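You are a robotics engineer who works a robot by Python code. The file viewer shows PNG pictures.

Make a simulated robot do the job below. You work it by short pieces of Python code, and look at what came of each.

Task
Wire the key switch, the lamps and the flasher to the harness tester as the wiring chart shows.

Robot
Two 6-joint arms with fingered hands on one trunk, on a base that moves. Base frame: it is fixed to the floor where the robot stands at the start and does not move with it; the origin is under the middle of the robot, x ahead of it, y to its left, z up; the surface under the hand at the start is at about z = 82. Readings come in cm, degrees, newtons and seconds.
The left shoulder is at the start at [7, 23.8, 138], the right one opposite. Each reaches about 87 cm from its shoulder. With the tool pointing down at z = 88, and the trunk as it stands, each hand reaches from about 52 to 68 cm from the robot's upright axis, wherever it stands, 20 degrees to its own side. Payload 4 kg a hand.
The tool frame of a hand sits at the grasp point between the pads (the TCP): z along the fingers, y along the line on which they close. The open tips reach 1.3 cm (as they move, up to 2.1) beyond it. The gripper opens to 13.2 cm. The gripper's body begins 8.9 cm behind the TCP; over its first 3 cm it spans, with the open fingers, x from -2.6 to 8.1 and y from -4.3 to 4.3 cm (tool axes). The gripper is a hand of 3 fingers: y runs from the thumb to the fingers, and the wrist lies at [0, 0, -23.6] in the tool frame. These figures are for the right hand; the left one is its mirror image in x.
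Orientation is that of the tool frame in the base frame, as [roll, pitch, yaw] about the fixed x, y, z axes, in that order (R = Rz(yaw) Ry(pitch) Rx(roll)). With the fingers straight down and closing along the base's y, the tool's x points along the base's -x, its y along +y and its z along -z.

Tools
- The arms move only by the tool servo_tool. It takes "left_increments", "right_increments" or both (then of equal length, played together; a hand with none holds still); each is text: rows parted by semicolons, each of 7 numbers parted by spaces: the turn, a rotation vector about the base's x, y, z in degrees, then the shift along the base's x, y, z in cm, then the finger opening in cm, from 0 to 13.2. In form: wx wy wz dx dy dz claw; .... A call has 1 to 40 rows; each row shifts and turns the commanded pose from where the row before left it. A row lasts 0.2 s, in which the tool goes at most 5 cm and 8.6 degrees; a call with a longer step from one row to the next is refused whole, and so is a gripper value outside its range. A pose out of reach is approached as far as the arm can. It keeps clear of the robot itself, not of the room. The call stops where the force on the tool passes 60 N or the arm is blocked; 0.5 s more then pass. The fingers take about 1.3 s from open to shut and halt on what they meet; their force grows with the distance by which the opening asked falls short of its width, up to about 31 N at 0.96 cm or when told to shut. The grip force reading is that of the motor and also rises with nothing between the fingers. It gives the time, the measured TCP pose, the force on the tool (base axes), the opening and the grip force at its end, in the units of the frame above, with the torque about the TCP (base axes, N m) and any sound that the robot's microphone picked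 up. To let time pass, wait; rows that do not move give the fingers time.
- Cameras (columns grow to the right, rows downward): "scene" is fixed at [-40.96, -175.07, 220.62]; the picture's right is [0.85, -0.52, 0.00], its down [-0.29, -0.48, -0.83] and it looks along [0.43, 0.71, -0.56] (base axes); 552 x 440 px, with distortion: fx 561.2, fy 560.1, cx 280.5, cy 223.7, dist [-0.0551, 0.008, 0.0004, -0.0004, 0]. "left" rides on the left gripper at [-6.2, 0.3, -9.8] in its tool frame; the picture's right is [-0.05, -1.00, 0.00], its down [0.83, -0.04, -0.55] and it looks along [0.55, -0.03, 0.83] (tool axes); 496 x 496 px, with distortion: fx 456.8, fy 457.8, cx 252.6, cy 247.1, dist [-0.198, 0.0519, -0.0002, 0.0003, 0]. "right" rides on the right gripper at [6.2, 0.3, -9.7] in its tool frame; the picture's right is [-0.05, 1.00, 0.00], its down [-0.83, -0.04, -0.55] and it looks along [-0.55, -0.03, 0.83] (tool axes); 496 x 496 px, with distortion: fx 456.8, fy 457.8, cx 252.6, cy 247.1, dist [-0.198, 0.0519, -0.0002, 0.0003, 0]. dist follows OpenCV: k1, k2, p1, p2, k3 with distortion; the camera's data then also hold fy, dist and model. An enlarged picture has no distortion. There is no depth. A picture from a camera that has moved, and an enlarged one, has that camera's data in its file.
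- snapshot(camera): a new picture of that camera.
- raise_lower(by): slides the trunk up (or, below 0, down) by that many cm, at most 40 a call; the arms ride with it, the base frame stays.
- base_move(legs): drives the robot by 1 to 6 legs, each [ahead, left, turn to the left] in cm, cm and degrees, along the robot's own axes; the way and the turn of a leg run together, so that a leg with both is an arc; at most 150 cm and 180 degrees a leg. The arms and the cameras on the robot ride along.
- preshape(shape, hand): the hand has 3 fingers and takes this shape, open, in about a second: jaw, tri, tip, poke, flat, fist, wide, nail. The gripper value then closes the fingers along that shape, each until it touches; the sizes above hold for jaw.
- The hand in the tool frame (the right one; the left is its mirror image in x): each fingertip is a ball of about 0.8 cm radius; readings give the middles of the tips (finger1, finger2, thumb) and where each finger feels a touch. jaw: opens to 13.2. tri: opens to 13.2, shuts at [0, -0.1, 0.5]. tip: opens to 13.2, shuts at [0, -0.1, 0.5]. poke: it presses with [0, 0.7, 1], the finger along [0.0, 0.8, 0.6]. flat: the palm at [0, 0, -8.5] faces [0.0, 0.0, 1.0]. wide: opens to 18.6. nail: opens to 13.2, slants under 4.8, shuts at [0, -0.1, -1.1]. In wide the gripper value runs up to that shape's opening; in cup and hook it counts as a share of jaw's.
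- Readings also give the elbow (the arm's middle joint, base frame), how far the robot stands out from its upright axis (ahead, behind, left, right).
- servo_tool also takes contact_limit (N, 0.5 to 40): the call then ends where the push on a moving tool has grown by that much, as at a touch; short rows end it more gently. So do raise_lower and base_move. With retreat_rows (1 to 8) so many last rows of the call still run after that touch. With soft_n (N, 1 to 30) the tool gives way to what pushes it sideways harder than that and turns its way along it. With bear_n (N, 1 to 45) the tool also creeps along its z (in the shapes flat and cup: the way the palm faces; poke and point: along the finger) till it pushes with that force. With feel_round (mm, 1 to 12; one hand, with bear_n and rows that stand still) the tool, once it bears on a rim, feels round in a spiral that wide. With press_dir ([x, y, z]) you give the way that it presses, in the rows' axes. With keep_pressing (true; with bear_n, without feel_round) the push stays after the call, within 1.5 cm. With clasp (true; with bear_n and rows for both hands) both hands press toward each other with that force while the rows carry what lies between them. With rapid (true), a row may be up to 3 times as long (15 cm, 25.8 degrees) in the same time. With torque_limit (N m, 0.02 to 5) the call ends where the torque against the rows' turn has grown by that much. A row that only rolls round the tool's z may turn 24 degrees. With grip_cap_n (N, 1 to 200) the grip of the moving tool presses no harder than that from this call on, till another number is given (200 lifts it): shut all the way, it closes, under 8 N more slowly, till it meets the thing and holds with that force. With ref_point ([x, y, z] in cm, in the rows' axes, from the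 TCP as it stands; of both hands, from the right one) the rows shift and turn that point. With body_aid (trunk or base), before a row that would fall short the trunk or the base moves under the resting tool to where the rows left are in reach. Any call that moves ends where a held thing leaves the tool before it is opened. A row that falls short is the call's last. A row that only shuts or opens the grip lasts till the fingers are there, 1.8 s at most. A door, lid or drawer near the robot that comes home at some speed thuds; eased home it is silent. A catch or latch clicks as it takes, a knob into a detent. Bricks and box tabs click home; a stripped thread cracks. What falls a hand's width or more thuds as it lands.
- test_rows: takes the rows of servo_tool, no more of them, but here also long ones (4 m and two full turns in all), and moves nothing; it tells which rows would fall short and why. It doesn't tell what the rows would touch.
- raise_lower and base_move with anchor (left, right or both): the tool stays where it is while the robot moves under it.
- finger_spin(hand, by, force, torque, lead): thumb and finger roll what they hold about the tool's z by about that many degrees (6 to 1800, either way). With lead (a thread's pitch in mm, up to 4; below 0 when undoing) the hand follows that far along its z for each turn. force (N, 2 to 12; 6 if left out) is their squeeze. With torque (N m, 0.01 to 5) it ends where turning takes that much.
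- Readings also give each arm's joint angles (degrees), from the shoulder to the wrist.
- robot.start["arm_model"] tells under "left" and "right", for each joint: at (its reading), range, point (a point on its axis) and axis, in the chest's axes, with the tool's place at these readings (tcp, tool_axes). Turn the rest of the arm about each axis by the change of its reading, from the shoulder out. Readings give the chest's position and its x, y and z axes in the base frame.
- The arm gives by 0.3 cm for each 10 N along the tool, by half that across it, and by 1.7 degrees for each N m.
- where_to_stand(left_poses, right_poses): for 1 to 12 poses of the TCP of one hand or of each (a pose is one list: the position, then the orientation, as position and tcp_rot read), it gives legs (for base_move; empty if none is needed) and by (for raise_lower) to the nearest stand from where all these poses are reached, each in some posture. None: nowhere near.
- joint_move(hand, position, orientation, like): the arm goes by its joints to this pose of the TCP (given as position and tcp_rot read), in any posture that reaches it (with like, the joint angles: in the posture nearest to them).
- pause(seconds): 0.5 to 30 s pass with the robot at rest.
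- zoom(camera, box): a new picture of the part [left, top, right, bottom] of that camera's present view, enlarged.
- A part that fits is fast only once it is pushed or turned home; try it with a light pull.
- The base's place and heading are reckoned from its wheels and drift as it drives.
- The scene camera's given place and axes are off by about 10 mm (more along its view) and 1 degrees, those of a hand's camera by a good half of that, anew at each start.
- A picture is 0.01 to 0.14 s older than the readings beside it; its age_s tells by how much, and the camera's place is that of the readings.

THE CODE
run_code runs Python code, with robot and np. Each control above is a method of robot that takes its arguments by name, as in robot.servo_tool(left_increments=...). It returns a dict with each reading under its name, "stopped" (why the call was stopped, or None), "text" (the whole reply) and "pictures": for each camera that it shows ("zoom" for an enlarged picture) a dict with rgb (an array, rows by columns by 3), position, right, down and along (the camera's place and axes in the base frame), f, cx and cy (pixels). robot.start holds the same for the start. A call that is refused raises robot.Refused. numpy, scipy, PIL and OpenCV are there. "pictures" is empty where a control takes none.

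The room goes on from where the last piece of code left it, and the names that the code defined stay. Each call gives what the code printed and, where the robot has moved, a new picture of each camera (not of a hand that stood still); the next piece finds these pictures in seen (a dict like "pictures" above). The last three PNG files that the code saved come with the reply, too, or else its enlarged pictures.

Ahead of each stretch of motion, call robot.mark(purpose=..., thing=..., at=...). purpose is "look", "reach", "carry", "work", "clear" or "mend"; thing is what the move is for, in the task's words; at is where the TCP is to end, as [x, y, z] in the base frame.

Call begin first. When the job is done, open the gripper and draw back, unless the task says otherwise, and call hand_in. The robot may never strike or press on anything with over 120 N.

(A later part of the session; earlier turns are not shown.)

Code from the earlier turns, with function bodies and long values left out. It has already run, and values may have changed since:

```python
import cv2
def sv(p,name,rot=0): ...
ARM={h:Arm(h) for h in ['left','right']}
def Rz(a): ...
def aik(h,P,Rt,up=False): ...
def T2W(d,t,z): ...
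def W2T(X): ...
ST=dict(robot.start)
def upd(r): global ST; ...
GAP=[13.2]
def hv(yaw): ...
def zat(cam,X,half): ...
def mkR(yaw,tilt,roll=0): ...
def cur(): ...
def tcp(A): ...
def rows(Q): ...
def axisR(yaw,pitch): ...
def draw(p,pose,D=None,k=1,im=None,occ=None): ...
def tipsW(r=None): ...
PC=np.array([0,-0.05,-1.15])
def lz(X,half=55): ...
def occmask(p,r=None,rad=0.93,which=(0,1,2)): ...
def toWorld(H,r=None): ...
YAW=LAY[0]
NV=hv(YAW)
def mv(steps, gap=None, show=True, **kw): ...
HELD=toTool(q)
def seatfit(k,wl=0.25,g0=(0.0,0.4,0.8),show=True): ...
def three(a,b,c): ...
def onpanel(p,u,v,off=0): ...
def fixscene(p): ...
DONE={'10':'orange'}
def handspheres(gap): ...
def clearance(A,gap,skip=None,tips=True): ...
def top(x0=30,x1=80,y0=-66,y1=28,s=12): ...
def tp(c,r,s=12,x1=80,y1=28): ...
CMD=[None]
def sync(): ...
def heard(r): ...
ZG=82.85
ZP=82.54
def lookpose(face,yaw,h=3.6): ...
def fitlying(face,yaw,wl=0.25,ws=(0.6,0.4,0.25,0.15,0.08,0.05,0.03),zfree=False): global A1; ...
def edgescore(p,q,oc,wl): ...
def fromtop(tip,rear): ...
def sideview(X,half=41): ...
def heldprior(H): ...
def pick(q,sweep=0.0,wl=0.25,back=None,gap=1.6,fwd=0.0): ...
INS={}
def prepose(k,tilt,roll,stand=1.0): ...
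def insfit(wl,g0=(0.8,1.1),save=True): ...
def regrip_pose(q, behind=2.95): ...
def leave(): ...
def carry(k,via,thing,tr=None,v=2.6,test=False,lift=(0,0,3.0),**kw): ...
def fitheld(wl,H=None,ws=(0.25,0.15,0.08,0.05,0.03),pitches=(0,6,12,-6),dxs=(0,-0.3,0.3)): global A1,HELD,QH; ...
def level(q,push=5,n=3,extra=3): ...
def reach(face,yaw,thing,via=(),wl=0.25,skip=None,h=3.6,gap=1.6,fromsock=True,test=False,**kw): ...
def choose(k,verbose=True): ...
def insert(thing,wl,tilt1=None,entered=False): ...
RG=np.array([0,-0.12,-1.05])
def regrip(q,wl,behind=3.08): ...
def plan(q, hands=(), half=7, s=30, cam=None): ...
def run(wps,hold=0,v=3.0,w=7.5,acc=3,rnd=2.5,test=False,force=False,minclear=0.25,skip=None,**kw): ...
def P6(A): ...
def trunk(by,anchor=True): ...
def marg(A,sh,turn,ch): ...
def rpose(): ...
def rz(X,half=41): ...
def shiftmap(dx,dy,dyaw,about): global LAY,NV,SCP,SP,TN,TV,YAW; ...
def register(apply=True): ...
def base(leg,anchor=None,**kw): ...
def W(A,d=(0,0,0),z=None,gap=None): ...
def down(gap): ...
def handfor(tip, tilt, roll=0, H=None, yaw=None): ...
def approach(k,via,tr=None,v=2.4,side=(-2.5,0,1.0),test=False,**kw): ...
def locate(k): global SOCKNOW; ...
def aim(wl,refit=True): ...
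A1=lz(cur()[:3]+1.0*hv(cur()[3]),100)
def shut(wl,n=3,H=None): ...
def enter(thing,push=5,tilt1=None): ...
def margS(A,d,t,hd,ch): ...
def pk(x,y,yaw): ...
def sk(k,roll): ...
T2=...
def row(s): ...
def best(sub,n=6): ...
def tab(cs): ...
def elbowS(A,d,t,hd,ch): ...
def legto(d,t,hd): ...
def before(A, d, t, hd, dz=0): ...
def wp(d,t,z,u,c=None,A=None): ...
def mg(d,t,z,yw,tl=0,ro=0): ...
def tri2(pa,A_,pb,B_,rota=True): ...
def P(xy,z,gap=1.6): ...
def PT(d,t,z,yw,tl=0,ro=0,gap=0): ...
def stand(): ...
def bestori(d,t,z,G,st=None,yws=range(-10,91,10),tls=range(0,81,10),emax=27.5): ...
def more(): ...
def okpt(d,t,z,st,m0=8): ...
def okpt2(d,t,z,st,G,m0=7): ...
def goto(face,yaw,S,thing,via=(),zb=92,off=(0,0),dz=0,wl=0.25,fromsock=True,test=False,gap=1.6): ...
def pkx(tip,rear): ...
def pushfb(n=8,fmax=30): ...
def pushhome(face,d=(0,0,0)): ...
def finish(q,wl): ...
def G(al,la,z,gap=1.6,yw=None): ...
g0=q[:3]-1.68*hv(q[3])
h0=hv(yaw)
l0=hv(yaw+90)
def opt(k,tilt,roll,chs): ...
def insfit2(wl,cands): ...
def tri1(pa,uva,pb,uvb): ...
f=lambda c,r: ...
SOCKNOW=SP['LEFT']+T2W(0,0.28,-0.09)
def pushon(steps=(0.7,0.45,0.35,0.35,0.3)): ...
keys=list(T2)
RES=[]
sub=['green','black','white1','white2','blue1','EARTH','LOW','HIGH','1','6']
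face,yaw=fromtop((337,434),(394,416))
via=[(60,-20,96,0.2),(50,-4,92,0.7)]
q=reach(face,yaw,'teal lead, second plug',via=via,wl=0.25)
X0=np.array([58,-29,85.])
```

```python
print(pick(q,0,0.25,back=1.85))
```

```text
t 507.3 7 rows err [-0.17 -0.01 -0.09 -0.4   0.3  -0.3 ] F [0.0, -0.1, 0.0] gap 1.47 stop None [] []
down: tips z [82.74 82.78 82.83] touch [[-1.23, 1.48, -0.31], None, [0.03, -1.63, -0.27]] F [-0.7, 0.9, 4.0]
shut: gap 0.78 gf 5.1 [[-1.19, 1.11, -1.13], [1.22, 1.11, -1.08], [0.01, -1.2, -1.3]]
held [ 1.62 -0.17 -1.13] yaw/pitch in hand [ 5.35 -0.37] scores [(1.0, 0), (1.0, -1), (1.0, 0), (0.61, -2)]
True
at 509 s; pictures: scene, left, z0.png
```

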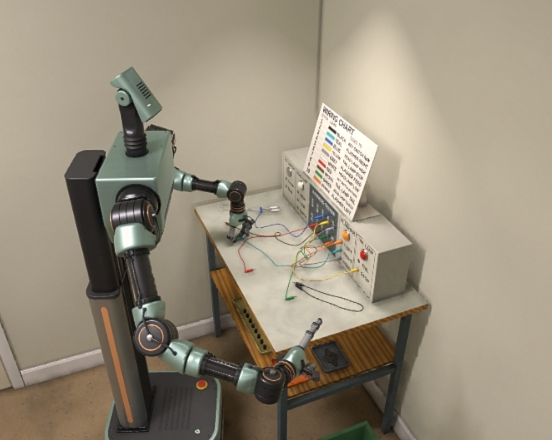

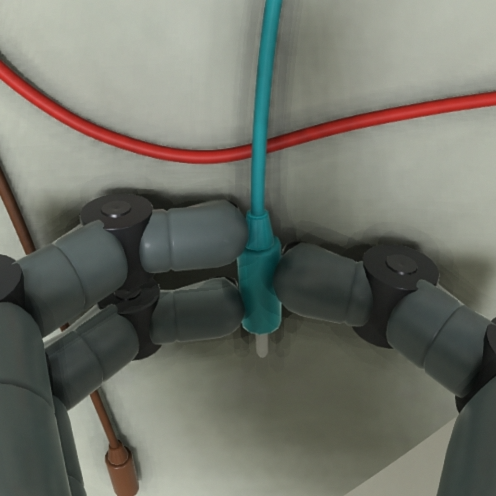

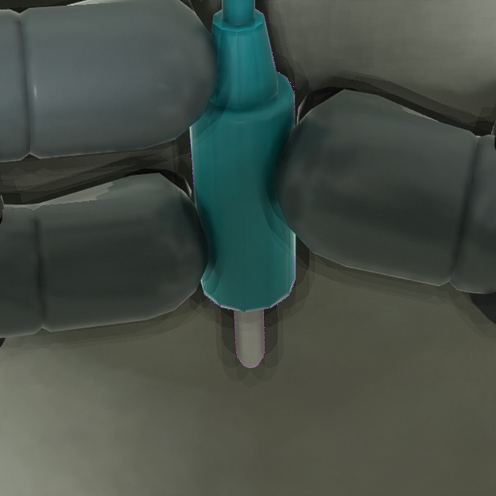

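```python
def pushhome(face,d=(0,0,0),lev=(0,0)):
    d=np.array(d,float)
    if np.linalg.norm(d)>0.12: mv([d,(0,0,0)],show=False)
    r=mv([(0,0,0)],gap=0,grip_cap_n=7,show=False); F=np.zeros(3)
    for i,dd in enumerate((max(face,0.6)+0.15,0.55,0.45,0.35,0.35,0.3)):
        dz=np.clip(0.07*F[2],-0.3,0.55)+(0.1 if i==0 else np.clip(0.14+0.05*F[2],0,0.3))*dd; dt=np.clip(0.04*F[1],-0.15,0.15); n=int(np.ceil(dd/0.28))
        st_=np.array([(dd/n,dt/n,dz/n)]*n)
        if i==0: st_[:3,1:]+=np.outer([0.4,0.4,0.2],lev)
        r=mv(list(st_)+[(0,0,0)]*2,show=False); h=heard(r); F=W2T(np.array(r['left_mean force'])); th=W2T(tipsW()[2]-SOCKNOW)
        print(' push',i,'F',F,'thumb',th,'gap',r['left_finger_gap'],h)
        if any('snap' in x for x in h): return True
        if -F[0]>27 or th[0]>-2.7 or r['stopped']: break
    return False
def regrip(q,wl,behind=3.08):
    c=cur(); F=max(0,-W2T(ST['left_force'])[0]); CMD[0]=np.r_[c[:3]+NV*F/16,c[3:]]
    ang=np.array([handfor(SOCKNOW,23,INS['roll'],(np.zeros(3),np.array([np.cos(.4),-0.08,np.sin(.4)])))[3],23,INS['roll']]); R=mkR(*ang)
    g=-W2T(q[:3]-SOCKNOW)[0]
    tgt=np.r_[q[:3]-behind*axisR(q[3],max(q[4],2.0))[:,0]-R@(RG-PC),ang]
    Q=np.array([np.r_[CMD[0],GAP[0]],np.r_[c,1.25]]+[np.r_[c+(tgt-c)*u,1.25] for u in (0.25,0.65,1,1)])
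    upd(robot.servo_tool(left_increments=';'.join(rows(Q)))); GAP[0]=1.25
    q2,s,im=insfit(wl,(g,g+0.25,max(g-0.25,0.1)))
    c=cur(); d=W2T(q2[:3]-behind*axisR(*q2[3:5])[:,0]-(c[:3]+mkR(*c[3:])@(RG-PC))); print('todo',d)
    return q2,s,d
def finish(q,wl):
    q2,s,d=regrip(q,wl); g=-W2T(q2[:3]-SOCKNOW)[0]
    if s<0.55 or np.abs(d).max()>0.7 or abs(q2[4])>11 or g>1.25: print('LOOK'); return False
    need=d[0]<-0.15 or d[0]>0.45 or abs(d[1])>0.25 or d[2]>0.2 or d[2]<-0.2
    lev=((3.08+g)*np.sin(np.radians(q2[3]-YAW))*0.9,(3.08+g)*np.sin(np.radians(q2[4]))*0.75)
    ok=pushhome(g+(0 if need else d[0]),d if need else (0,0,0),lev)
    if ok: DONE[INS['k']]=INS.get('colour')
    else: sv(lz(SOCKNOW-1.5*NV,100)['rgb'],'z1.png')
    return ok
def insert(thing,wl,tilt1=None,entered=False):
    if not entered: enter(thing,tilt1=tilt1)
    for it in range(3):
        q,s,im=insfit(wl); g=-W2T(q[:3]-SOCKNOW)[0]
        tip=W2T(q[:3]+g*axisR(*q[3:5])[:,0]-SOCKNOW)
        if s<0.6 or np.abs(tip[1:]).max()>0.33: print('LOOK',tip); return False
        if g<1.09: break
        if it==2: print('LOOK: not going in'); return False
        if abs(q[4])>3 or abs(q[3]-YAW)>3: level(q,6,2,3)
        else: mv([((g-0.9+0.25)/3,0,0)]*3+[(0,0,0)],contact_limit=7)
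    ok=finish(q,wl)
    if ok: sv(top(),'z0.png')
    return ok
tr=choose('2'); A=prepose('2',*tr); c=CMD[0].copy(); INS.update(k='2',tilt=tr[0],roll=tr[1])
robot.mark(purpose='carry',thing='teal lead, second plug, to tester socket 2',at=list(tcp(A).round(1))); A[2]-=0.2
PL=[np.r_[c[:3]+[0,0,3],c[3:],0],PT(51,0,91,65,0),PT(61,-4,96,10,10,-8),np.r_[A[:3]+T2W(-2.2,1.2,0.7),A[3:],0],np.r_[A,0]]
run(PL,v=2.4,acc=4,hold=1,grip_cap_n=9); print(aim(0.25))
```

```text
2 (13, -18, {'panel': 0.43, 'lamp': 6.39, 'plug': 0.51})
t 514.3 25 rows err [-0.01 -0.06 -0.13  0.37 -0.38  0.11] F [0.7, 0.0, 0.7] gap 0.56 stop None [] []
held [ 1.64 -0.21 -1.09] yaw/pitch in hand [6.31 2.36] scores [(0.79, 2), (0.79, 2), (0.77, 1), (0.77, 1)]
sockets ['2', '1', '6'] 0.94 off model [-0.    0.4  -0.08] tip rel [-0.97 -0.38 -0.01] plug yaw/pitch 5.7 12.2 gap 0.56
True
at 514 s; pictures: scene, left, z0.png
```

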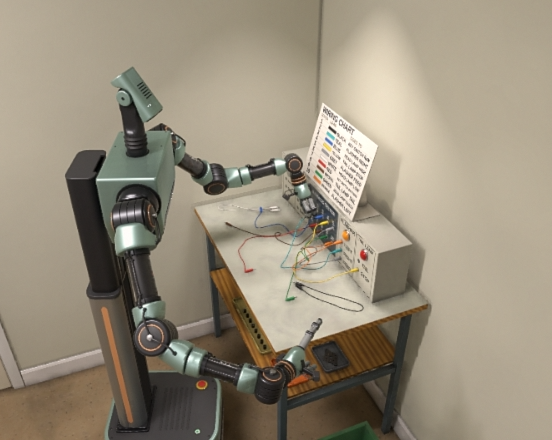

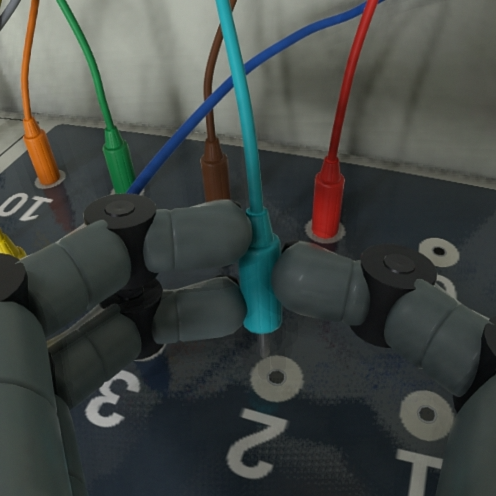

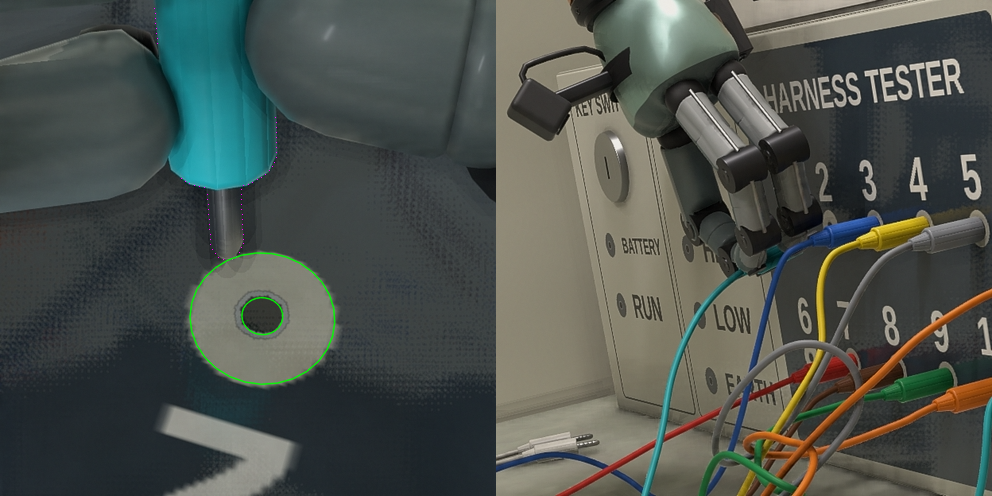

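```python
print(insert('teal plug into tester socket 2',0.25))
```

```text
mouth F [-2.1  -0.82  0.2 ] t 518.3 moved [0.26 0.28 0.65] ytr [-13.75  15.46 -17.87] F [-3.94 -0.69 -1.2 ] gap 0.47 gf 7.0 stop None []
face rel [-0.89  0.01  0.01] yaw/pitch -0.1 2.9 score 0.84
face rel [-1.   -0.11 -0.04] yaw/pitch 1.0 5.0 score 0.93
todo [ 0.02 -0.14 -0.19]
 push 0 F [-9.61  1.7  -1.24] thumb [-3.54  0.91  0.19] gap 0.04 []
 push 1 F [-11.11  -0.06  -0.87] thumb [-2.86  1.07  0.04] gap 0.05 ['heard: snap']
True
at 523 s; pictures: scene, left, z0.png
```

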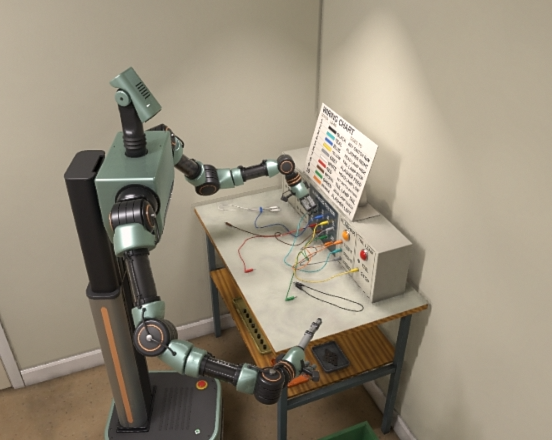

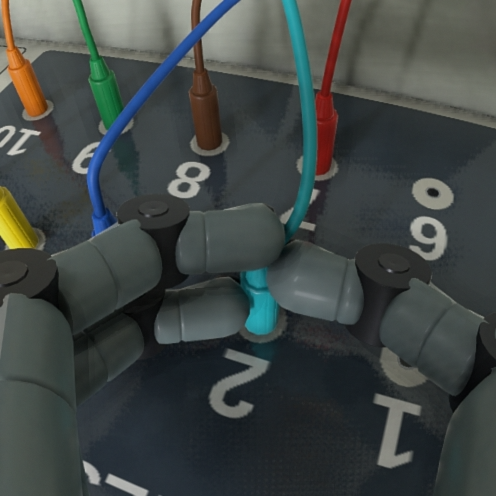

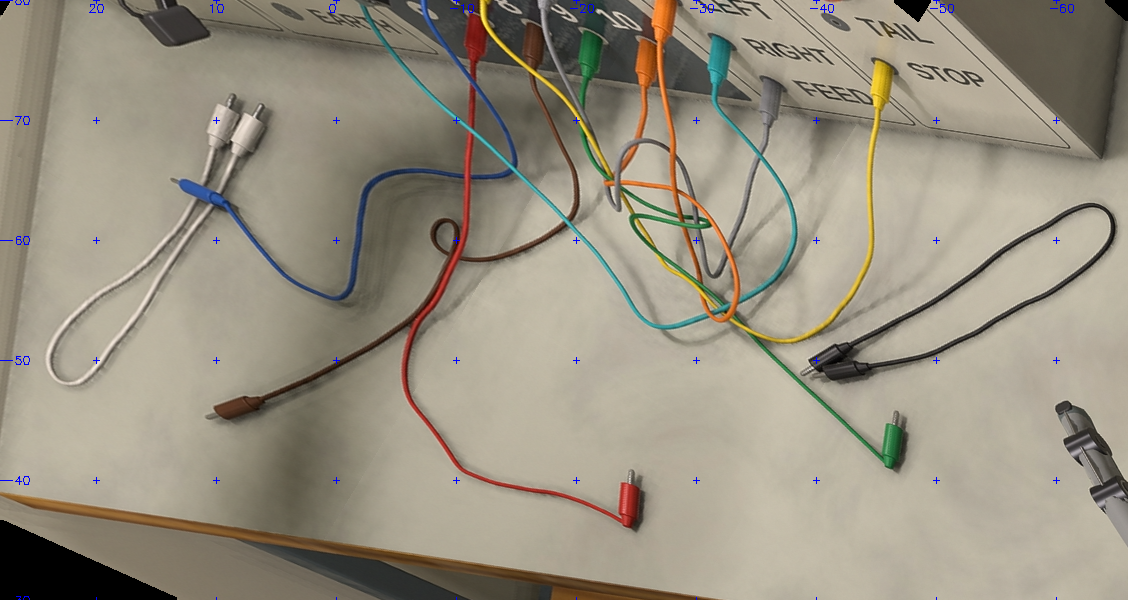

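```python
def margS(A,d,t,hd,ch):
    Rb=Rz(hd); pc=T2W(d,t,ch)+Rb@np.array([0.75,0,0])+np.array([-0.6,0.2,0])
    qs=[q for q in aik('left',Rb.T@(tcp(A)-pc),Rb.T@mkR(*A[3:6])) if q[4]<0]
    if not qs: return -99
    q=qs[0]; return min(ARM['left'].margin(q),(q[1]+13)*1.5,q[2]-16,80-q[1])
T2['brown2']=pk(72.2,8.6,-20)
keys=list(T2); RES=[]
for hd in (-48,-46,-44,-42,-40):
    rel_=np.radians(abs(hd-YAW)); ext=23.5*(np.cos(rel_)+np.sin(rel_))
    for d in (-3,-2,-1,0):
        if d+ext>32.3 or d+ext<30: continue
        for t in (-21,-19,-17,-15,-13,-11):
            for ch in (134,135.7,137,138.5):
                RES.append(((d,t,hd,ch),row((d,t,hd,ch))))
sub=['green','black','white1','brown2','white2','blue1','red','EARTH','LOW','HIGH','RUN','BATTERY','1','6']
tab([s for s,m in sorted(RES,key=lambda a:-a[1][[keys.index(k) for k in sub]].min())[:8]])
sv(top(56,78,-2,20,36),'z0.png')
```

```text
green  black brown1 brown2  teal1  teal2 white1 white2    red  blue1 orange  EARTH    LOW   HIGH    RUN BATTER      1      3      6      8  RIGHT   LEFT   TAIL      7      2
(-3, -11, -48, 137)         -1     11    -99      4     13     13     19     20      8      5     21     30     24     16     13      0     30     36     37     44     16     22    -99     43     37
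(-2, -11, -48, 138.5)       -2     10    -99      5     20     20     20     21     11      7     23     31     25     17     14      2     30     38     38     45     18     23    -99     43     38
(-2, -13, -46, 137)         -4      9    -99      5     11     11     19     20      8      5     20     30     24     17     14      2     30     35     37     47     24     26    -99     43     38
(-2, -11, -46, 138.5)       -5      7    -99     -2     26     26     23     24      7     13     23     34     29     23     18      8     35     37     41     42     10     17    -99     44     38
(-1, -13, -46, 138.5)       -5      8    -99      6     18     18     20     21     10      8     22     32     25     18     15      3     30     37     38     47     25     25    -99     44     38
(-1, -11, -48, 138.5)       -4      9    -99     16     19     19     18     19      9      4     22     31     24     15     12     -5     29     38     37     48     24     26    -99     43     37
(-2, -11, -46, 137)         -6      6    -99     13     21     21     21     22      6      8     20     32     27     20     14      3     33     35     39     46     17     22    -99     45     37
(-1, -17, -44, 135.7)       -6      8    -99      6    -99    -99     17     17      6     -2     18     27     20     11     11     -3     25     34     33     45     31     28    -99     39     33
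at 523 s; pictures: z0.png
```

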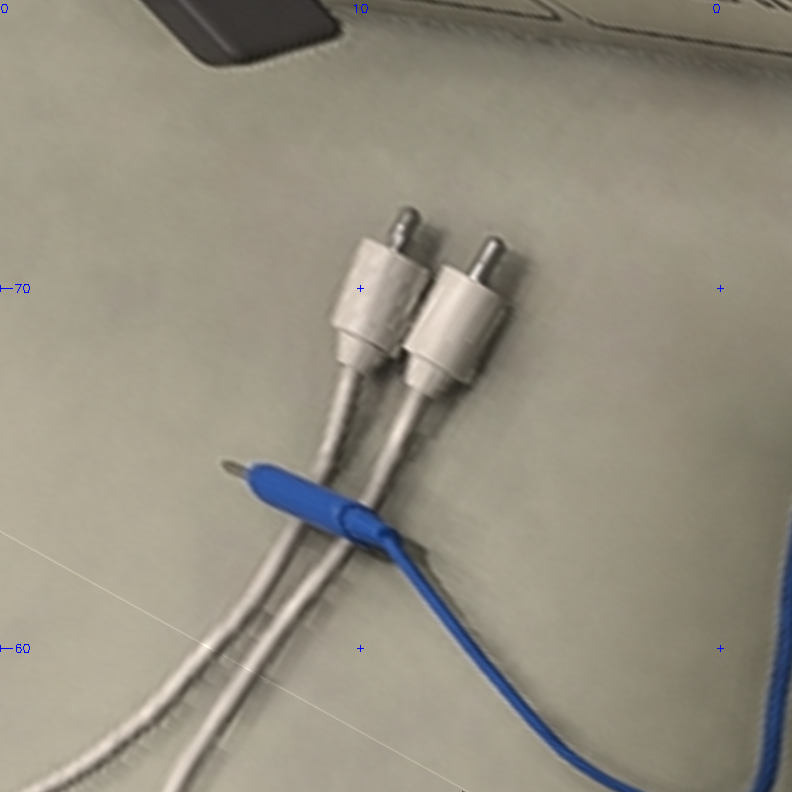

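```python
T2['green']=pkx((897,411),(888,468))
tab([(-2,-23,-42,135.7),(-2,-23,-44,135.7),(-2,-25,-42,135.7),(-2,-22,-44,138),(-2,-25,-42,138),(-2,-21,-46,138),(-1.5,-13,-44,138),(-1.5,-13,-44,135.7),(-1.5,-14,-43,138)])
```

```text
green  black brown1 brown2  teal1  teal2 white1 white2    red  blue1 orange  EARTH    LOW   HIGH    RUN BATTER      1      3      6      8  RIGHT   LEFT   TAIL      7      2
(-2, -23, -42, 135.7)       -1     13    -99    -99    -99    -99    -99     11      7      8     21     27     20     12      4     11     22     36     31     41     35     27    -99     36     29
(-2, -23, -44, 135.7)        2     12    -99    -99    -99    -99    -99     13      9      3     22     23     16      6      6      7     17     31     28     38     35     26    -99     32     24
(-2, -25, -42, 135.7)        2     12    -99    -99    -99    -99    -99    -99      9      8     22     25     19     11    -99     10     19     33     29     39     35     26    -99     34     26
(-2, -22, -44, 138)          2     17    -99    -99    -99    -99    -99     -2     12     10     24     28     21     13    -99     12     22     36     32     41     36     30    -99     36     29
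(-2, -25, -42, 138)          2     16    -99    -99    -99    -99    -99    -99     13     14     25     24     23     16    -99    -99     23     35     32     41     37     30    -99     36     29
(-2, -21, -46, 138)          4     17    -99    -99    -99    -99    -99     10     12      6     25     26     18      8      8      8     18     33     30     39     38     30    -99     34     26
(-1.5, -13, -44, 138)       -8      5    -99    -99     23     23     24     25      6     13     21     34     29     23     18      9     35     35     41     44     18     22    -99     46     37
(-1.5, -13, -44, 135.7)     -9      4    -99     16     14     14     20     21      5      6     18     31     25     19     13      2     32     32     39     44     25     22    -99     45     35
(-1.5, -14, -43, 138)       -8      5    -99    -99     23     23     23     26      7     14     21     35     30     24     20     11     35     35     41     44     19     22    -99     45     37
at 523 s; pictures: none, as the robot has not moved
```

```python
S5=(-2,-26,-45); tab([S5+(135.7,)])
face,yaw=fromtop((897,411),(888,468)); INS['colour']='green'; LP=lookpose(face,yaw)
w=leave()+[PT(55,-4,96,0,8,0,1.6)]
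robot.mark(purpose='reach',thing='green lead, second plug',at=list(tcp(np.r_[LP[:2],ZG,LP[3:6]]).round(1)))
run(w,skip='2'); sv_=sideview(SP['2']-2*NV)
base(legto(*S5)); f0=W2T(face-SP['8']); y0=yaw-YAW; register(); face=SP['8']+T2W(*f0); yaw=y0+YAW; LP=lookpose(face,yaw); print(W2T(cur()[:3]),W2T(LP[:3]))
w=[PT(51,-31,92,yaw,3,0,1.6),W(LP,z=88.5),LP]
Q=run(w,test=True)
run(w,hold=1); q=fitlying(face,yaw,0.25); sv(np.hstack([draw(A1,q,occ=occmask(A1)),sv_]),'z0.png')
```

```text
green  black brown1 brown2  teal1  teal2 white1 white2    red  blue1 orange  EARTH    LOW   HIGH    RUN BATTER      1      3      6      8  RIGHT   LEFT   TAIL      7      2
(-2, -26, -45, 135.7)        9     11    -99    -99    -99    -99    -99    -99     15      2     25     21     12     -0    -99      2      9     24     23     32     34     25     12     27     16
t 525.9 10 rows err [-0.44  0.15  0.17  0.04  0.5   0.3 ] F [-1.0, -0.7, 0.1] gap 1.53 stop None [] []
base [-5.35, -24.8, -45.0] None [ 52.07 -30.17  96.07 -15.66   8.5    0.3 ] [-0.6, -0.1, -0.7]
register ['TAIL', 'LOW', 'EARTH', 'BATTERY', 'RUN'] shift d,t [-0.1 -0.1] yaw -0.15 cam [ 0.    0.    0.01 -0.08 -0.01  0.  ]
[ 56.01 -22.02  96.07] [ 48.45 -39.37  86.45]
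rows 11 margin (3.8, (4, array([   8.,    7.,  107.,    6., -111.,  -53.]))) {'panel': 16.79, 'lamp': 16.75, 'plug': 9.0} every row is in reach
t 530.8 12 rows err [ 0.1   0.06  0.04  0.12  0.1  -0.2 ] F [0.2, 0.3, 0.2] gap 1.53 stop None [] []
lying [ 44.5  -46.58  82.54  -8.37   0.  ] score 0.93 free fit [ 44.39 -46.57  82.7   -8.43  -0.09] 0.94
at 531 s; pictures: scene, right, left, z0.png
```

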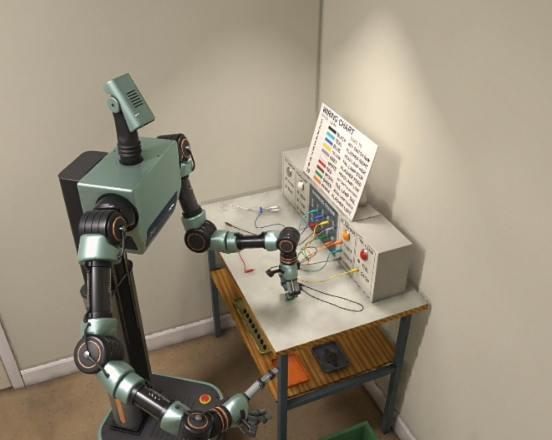

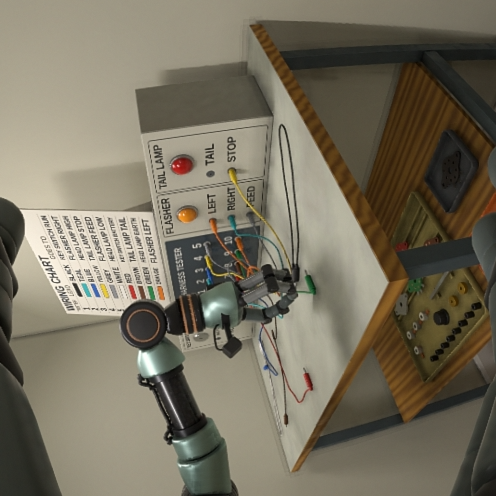

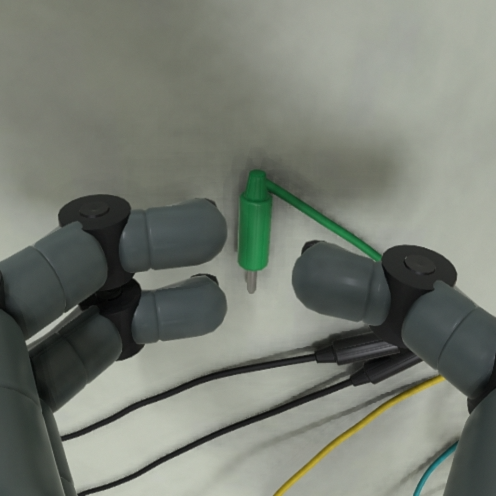

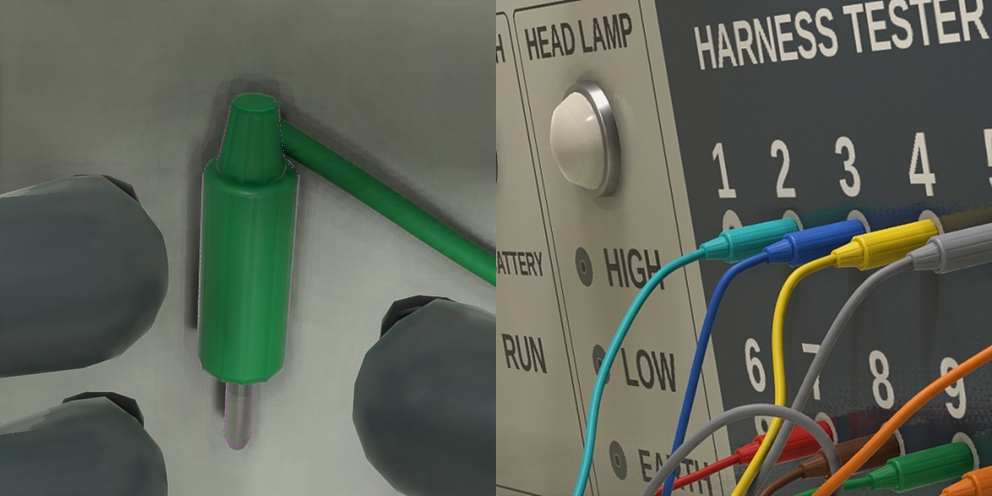

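```python
def setg(q,back=1.75):
    global g0,yaw,h0,l0
    yaw=q[3]+(360 if q[3]<-125 else 0); h0=hv(yaw); l0=hv(yaw+90); g0=q[:3]-back*h0
setg(q,1.75)
run([G(1.3,0.05,84.6),G(1.3,0.05,83.0),G(0.05,0.0,82.95)],v=0.8,acc=2,rnd=0.3,minclear=0.1)
okd=down(1.6); print(okd)
if okd: print(shut(0.25))
else: sv(lz(q[:3],100)['rgb'],'z0.png')
```

```text
t 533.2 10 rows err [-0.02 -0.06  0.11 -0.13 -0.1   0.1 ] F [-0.3, 0.6, -0.4] gap 1.53 stop None [] []
down: tips z [82.82 82.74 82.86] touch [None, None, [-0.05, -1.7, -0.33]] F [0.5, 0.7, 1.8]
True
shut: gap 0.79 gf 4.5 [[-1.24, 1.21, -1.17], [1.27, 1.01, -1.09], [0.05, -1.31, -1.17]]
held [ 1.19 -0.16 -1.05] yaw/pitch in hand [ 4.68 -0.1 ] scores [(0.91, 0), (0.91, 0), (0.9, 0), (0.57, 0)]
False
at 536 s; pictures: scene, left, z0.png
```

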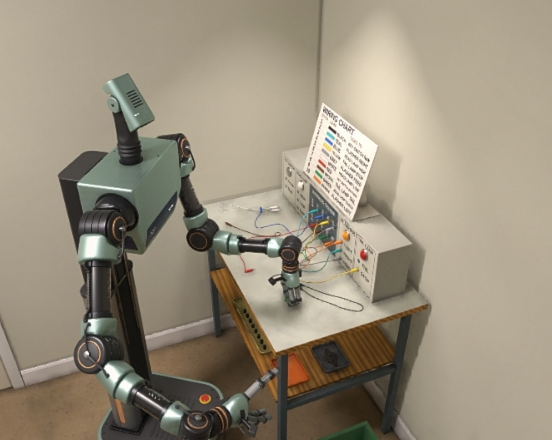

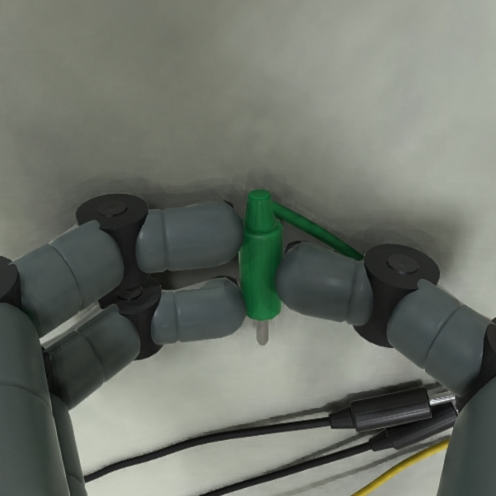

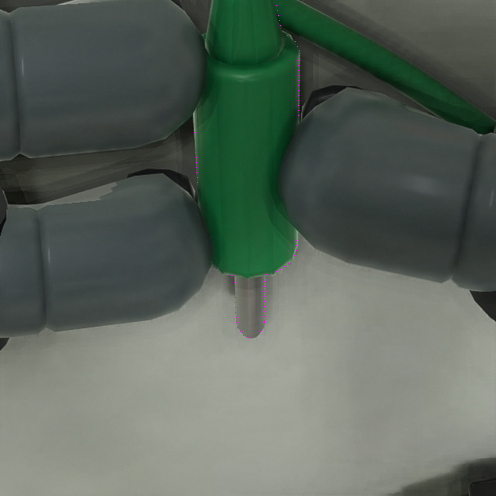

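```python
w_=toWorld(HELD); setg(np.r_[w_[:2],ZP,cur()[3],0],1.68); c=cur(); print((c[:3]-g0)@h0,(c[:3]-g0)@l0); la=float((c[:3]-g0)@l0)
robot.mark(purpose='mend',thing='green lead, second plug',at=list(tcp(G(0,0,ZG)).round(1)))
upd(robot.servo_tool(left_increments='0 0 0 0 0 0 1.45')); GAP[0]=1.45; sync()
run([G(0.45,la,83.45,1.45),G(0,la,83.45,1.45),G(0,la,82.98,1.45)],v=0.5,acc=1,rnd=0.1,minclear=0.1)
okd=down(1.45); print(okd)
if okd: print(shut(0.25))
```

```text
0.48573602724258524 -0.10823313384251196
t 538.0 5 rows err [ 0.1  -0.17  0.04 -0.   -0.1   0.1 ] F [-0.3, 1.4, 1.0] gap 1.53 stop None [] []
down: tips z [82.8  82.78 82.97] touch None F [-0.1, 0.8, 3.5]
True
shut: gap 0.68 gf 5.0 [[-1.23, 0.98, -1.1], [1.21, 1.04, -1.11], [0.05, -1.32, -1.25]]
held [ 1.5  -0.17 -0.96] yaw/pitch in hand [2.02 0.47] scores [(0.92, 0), (0.91, 0), (0.89, 0), (0.6, 9)]
True
at 540 s; pictures: scene, left, z0.png
```

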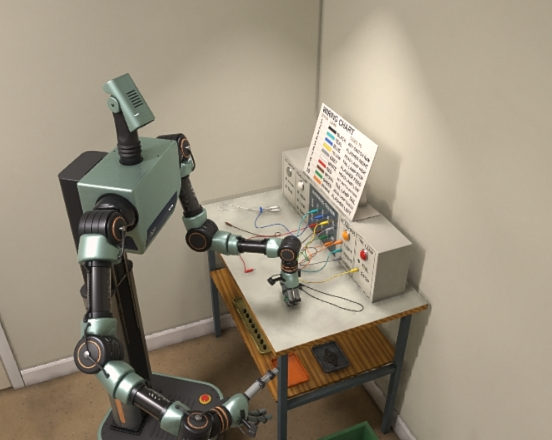

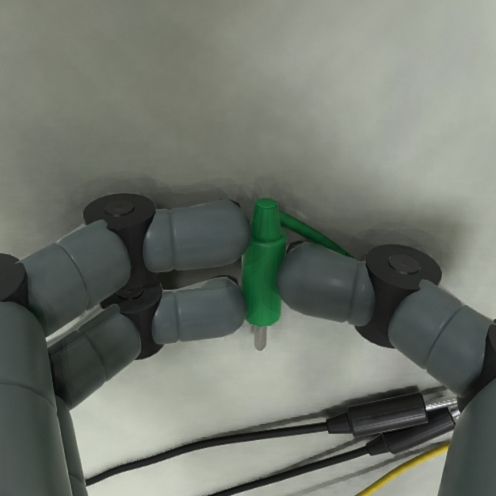

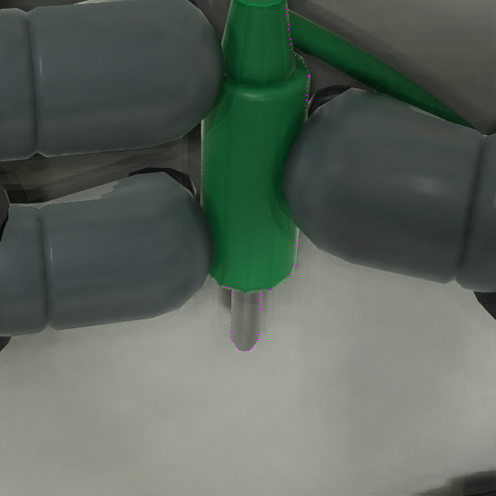

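```python
tr=choose('EARTH'); A=prepose('EARTH',*tr); c=CMD[0].copy(); INS.update(k='EARTH',tilt=tr[0],roll=tr[1])
robot.mark(purpose='carry',thing='green lead, second plug, to head lamp EARTH',at=list(tcp(A).round(1)))
PL=[np.r_[c[:3]+[0,0,3],c[3:],0],PT(45,-26,89,5,0),PT(47,-9,91,20,0),PT(57,4,91,15,6)]
Q=run(PL,v=2.2,acc=4,test=True)
run(PL,v=2.2,acc=4,hold=2,grip_cap_n=9); print(ST['left_mean force'])
sv(top(),'z0.png'); X0=np.array([60,-22,86.]); sv(sideview(X0,55),'z1.png')
```

```text
EARTH (13, 0, {'panel': 0.66, 'lamp': 1.09, 'plug': 9.0})
rows 28 margin (-99.0, (18, None)) {'panel': 14.66, 'lamp': 13.55, 'plug': 9.0} left hand would fall short: row 19, 20, 21, 22, 23, 24, 25, 26, 27 (row 19: the arm can't take that pose from this posture; short by 1.2 cm and 0.0 degrees; the last pose is in reach with the trunk moved by 5.0 cm; with body_aid the robot looks for a place from which the rows are in reach)
rows 30 margin (-99.0, (18, None)) {'panel': 14.66, 'lamp': 13.55, 'plug': 9.0} left hand would fall short: row 19, 20, 21, 22, 23, 24, 25, 26, 27 (row 19: the arm can't take that pose from this posture; short by 1.2 cm and 0.0 degrees; the last pose is in reach with the trunk moved by 5.0 cm; with body_aid the robot looks for a place from which the rows are in reach)
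Traceback (most recent call last):
  File "code193", line 5, in <module>
    run(PL,v=2.2,acc=4,hold=2,grip_cap_n=9); print(ST['left_mean force'])
    ~~~^^^^^^^^^^^^^^^^^^^^^^^^^^^^^^^^^^^^
  File "code79", line 9, in run
    if bad and not force: raise RuntimeError('path not clear')
                          ^^^^^^^^^^^^^^^^^^^^^^^^^^^^^^^^^^^^
RuntimeError: path not clear
at 540 s; pictures: scene
```

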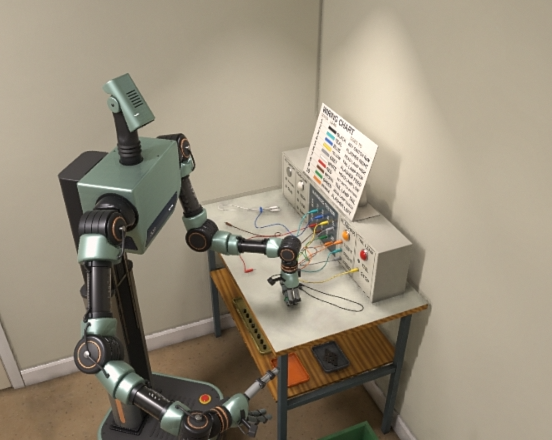

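```python
L3=(-1.5,-14,-43)
for ch in (135.7,138):
    print([round(margS(P_,*L3,ch)) for P_ in (PT(48,-3,90,17,0),PT(53,2,90,15,3),PT(58,6,90,10,6),PT(66,10,88,-5,10),A)])
PL=[np.r_[c[:3]+[0,0,3],c[3:],0],PT(46,-27,88,3,0),PT(48,-16,88.5,15,0)]
Q=run(PL,v=2.2,acc=4,test=True)
run(PL,v=2.2,acc=4,grip_cap_n=9)
trunk(2.3,anchor=False); base(legto(*L3)); register(); print(W2T(cur()[:3]),stand())
sv(top(),'z0.png'); X0=np.array([60,-22,86.]); sv(sideview(X0,55),'z1.png')
```

```text
[18, 27, 22, 26, 34]
[20, 29, 27, 30, 36]
rows 17 margin (7.7, (8, array([  -2.,    6.,  109.,    6., -107.,  -41.]))) {'panel': 21.77, 'lamp': 21.19, 'plug': 9.0} every row is in reach
t 544.4 17 rows err [-0.01 -0.16 -0.17  0.3   0.    0.2 ] F [0.7, -0.9, -0.3] gap 0.56 stop None [] []
trunk [-5.15, -25.63, 137.88] None [ 44.99 -23.13  90.57  15.3   -0.     0.3 ] [6.95, -92.33, 103.85]
base [-3.55, -14.47, -42.8] None [ 46.92 -10.1   90.52  17.5   -0.3   -0.1 ] [-0.1, -0.9, -0.5]
register ['TAIL', '6', 'HIGH', 'LOW', 'EARTH', 'BATTERY', 'RUN'] shift d,t [ 0.23 -0.06] yaw -0.11 cam [-0.01  0.    0.01 -0.02 -0.02  0.01]
[47.91 -2.86 90.52] (np.float64(-1.3110655802130706), np.float64(-14.84131082635158), -42.8, 137.85)
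at 547 s; pictures: scene, right, left, z0.png, z1.png
```

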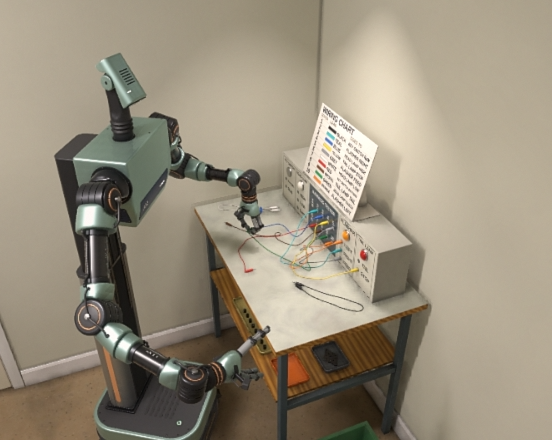

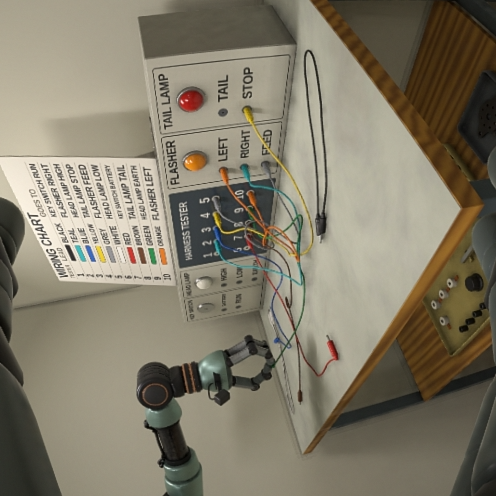

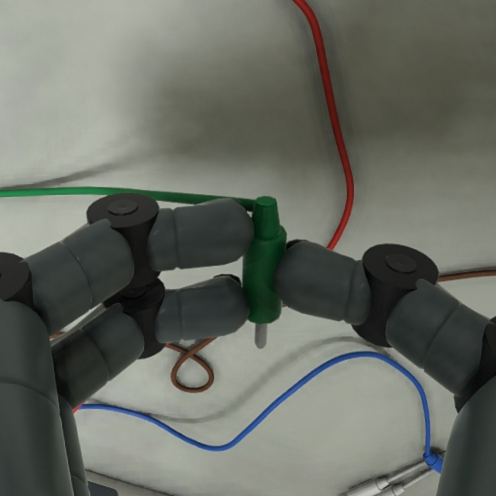

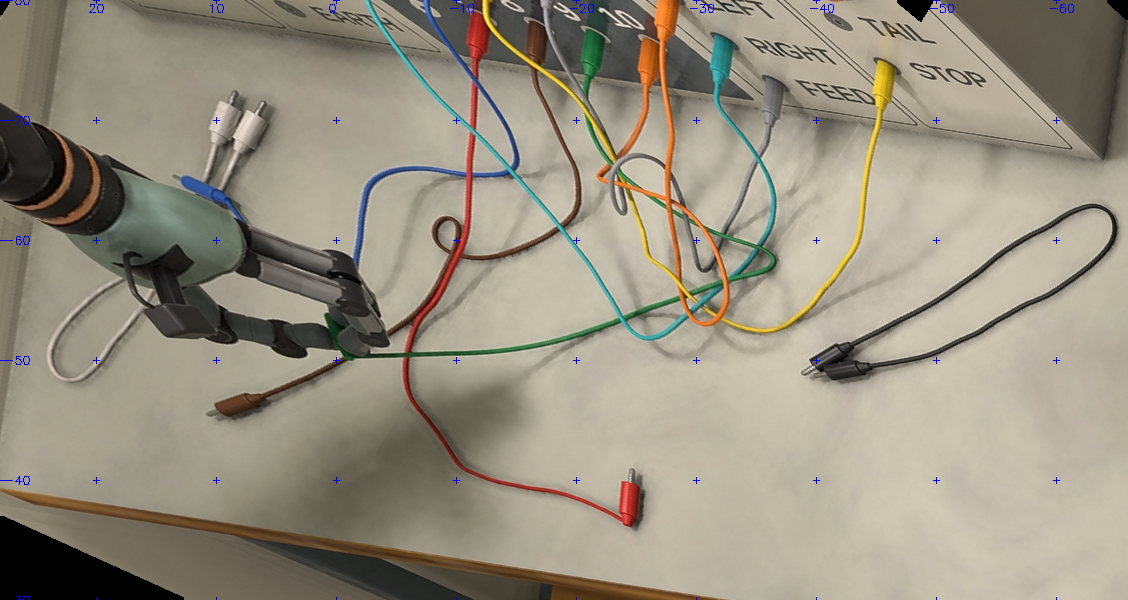

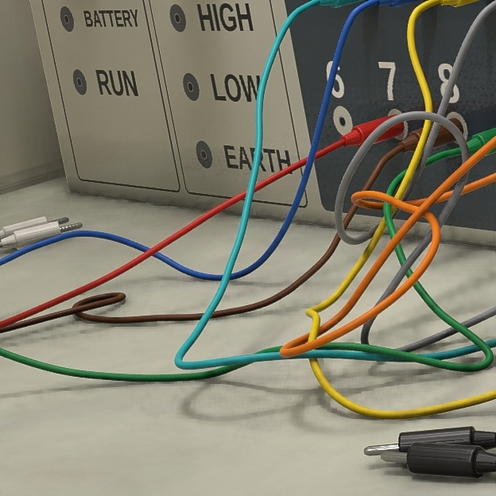

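```python
A=prepose('EARTH',*tr); A[2]-=0.2
PL=[PT(57,6,90,10,6),PT(65,10.5,88,-5,10),np.r_[A[:3]+T2W(-2.2,0,0.6),A[3:],0],np.r_[A,0]]
run(PL,v=1.8,acc=3,hold=2,grip_cap_n=9); print(W2T(ST['left_mean force']))
print(aim(0.25)); sv(top(),'z1.png')
```

```text
t 551.8 22 rows err [-0.15  0.01  0.02 -0.37  0.2   0.1 ] F [0.5, -0.2, -0.9] gap 0.41 stop None [] []
[ 0.11  0.24 -0.37]
held [ 1.45 -0.2  -0.92] yaw/pitch in hand [2.69 0.94] scores [(0.98, 1), (0.98, 0), (0.98, 1), (0.98, 1)]
sockets ['EARTH'] 0.88 off model [-0.    0.26 -0.02] tip rel [-1.19 -0.25  0.07] plug yaw/pitch 0.4 14.1 gap 0.41
True
at 552 s; pictures: scene, left, z0.png, z1.png
```

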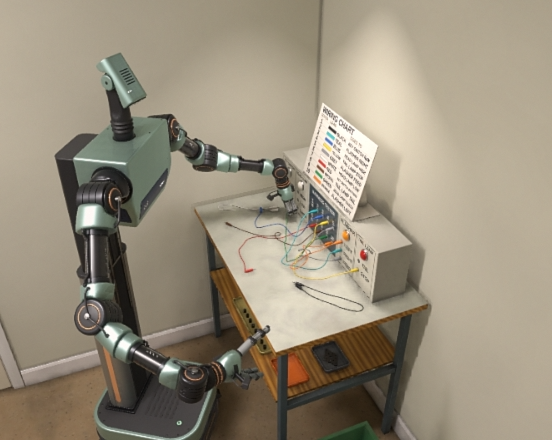

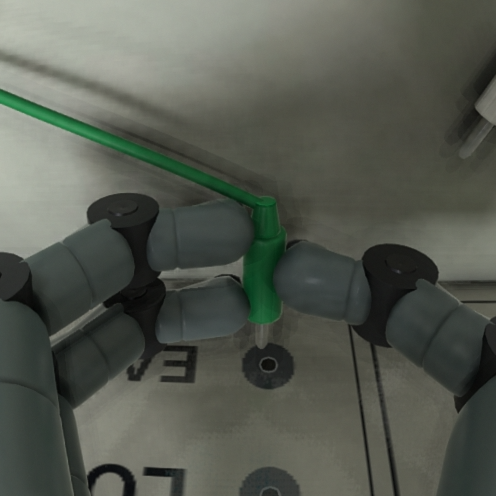

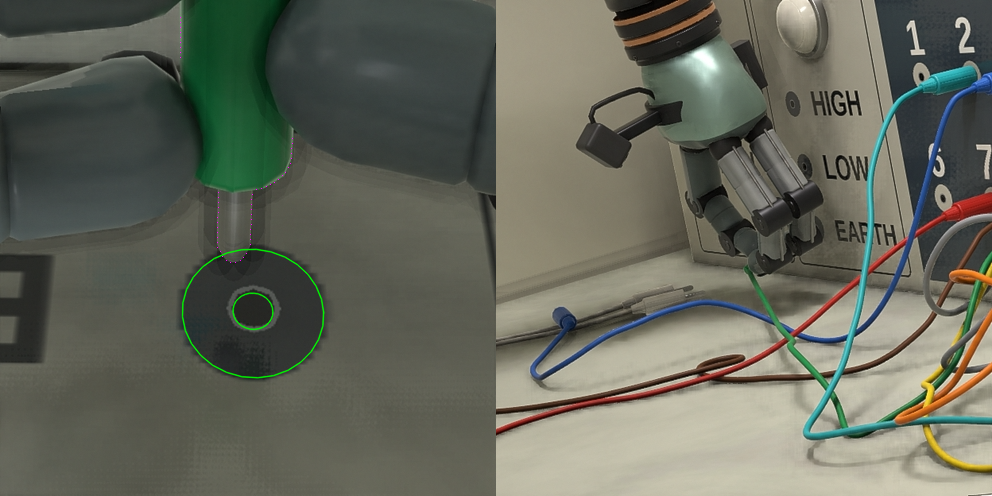

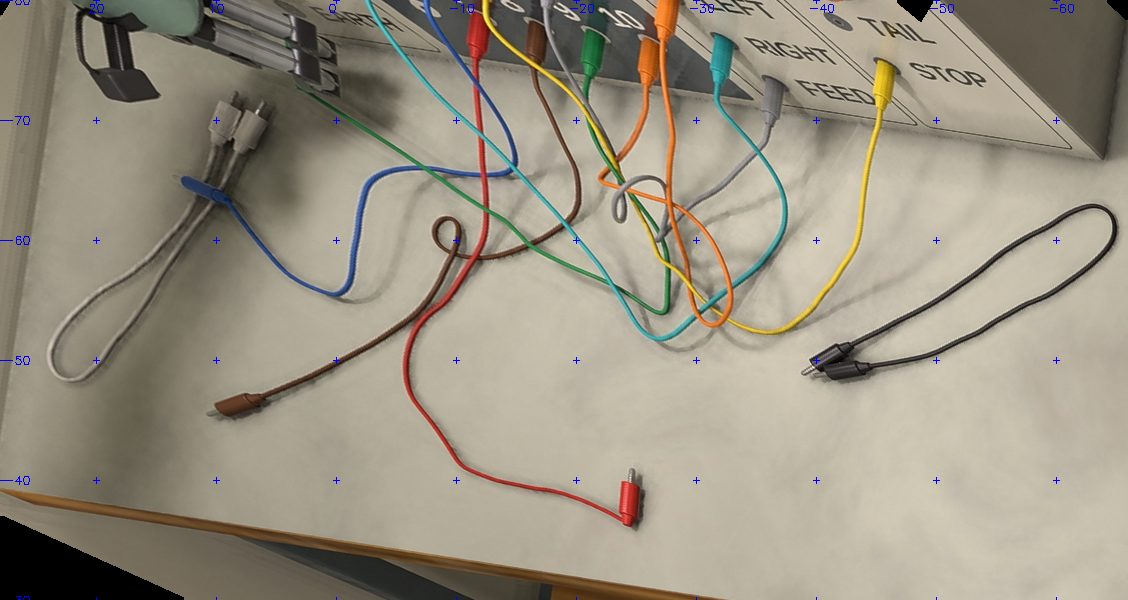

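```python
for tl in (11,12,13): print(tl,{k:round(float(v),2) for k,v in clearance(handfor(SOCKNOW+0.4*NV,tl,0),0.6,'EARTH').items()})
print(insert('green plug into head lamp EARTH',0.25,tilt1=12))
```

```text
11 {'panel': 0.02, 'lamp': 0.95, 'plug': 9.0}
12 {'panel': 0.17, 'lamp': 1.05, 'plug': 9.0}
13 {'panel': 0.31, 'lamp': 1.16, 'plug': 9.0}
mouth F [-1.36  0.3   0.7 ] t 555.5 moved [0.27 0.29 0.82] ytr [-10.9  14.4   0. ] F [-3.08  0.94 -0.8 ] gap 0.36 gf 6.8 stop None []
face rel [-1.09  0.19  0.03] yaw/pitch -1.4 2.3 score 0.83
t 556.4 moved [ 0.38 -0.04 -0.03] ytr [-10.9  14.3   0. ] F [-6.16  0.57  0.3 ] gap 0.4 gf 7.3 stop None []
face rel [-0.88  0.14 -0.  ] yaw/pitch -1.5 2.3 score 0.75
face rel [-0.82  0.03 -0.1 ] yaw/pitch 0.4 4.4 score 0.9
todo [ 0.18 -0.14 -0.24]
 push 0 F [-9.66 -0.15  0.  ] thumb [-3.38  0.85  0.29] gap 0.08 []
 push 1 F [-11.41   0.18  -0.38] thumb [-3.    0.81  0.12] gap 0.1 ['heard: snap']
True
at 562 s; pictures: scene, left, z0.png
```

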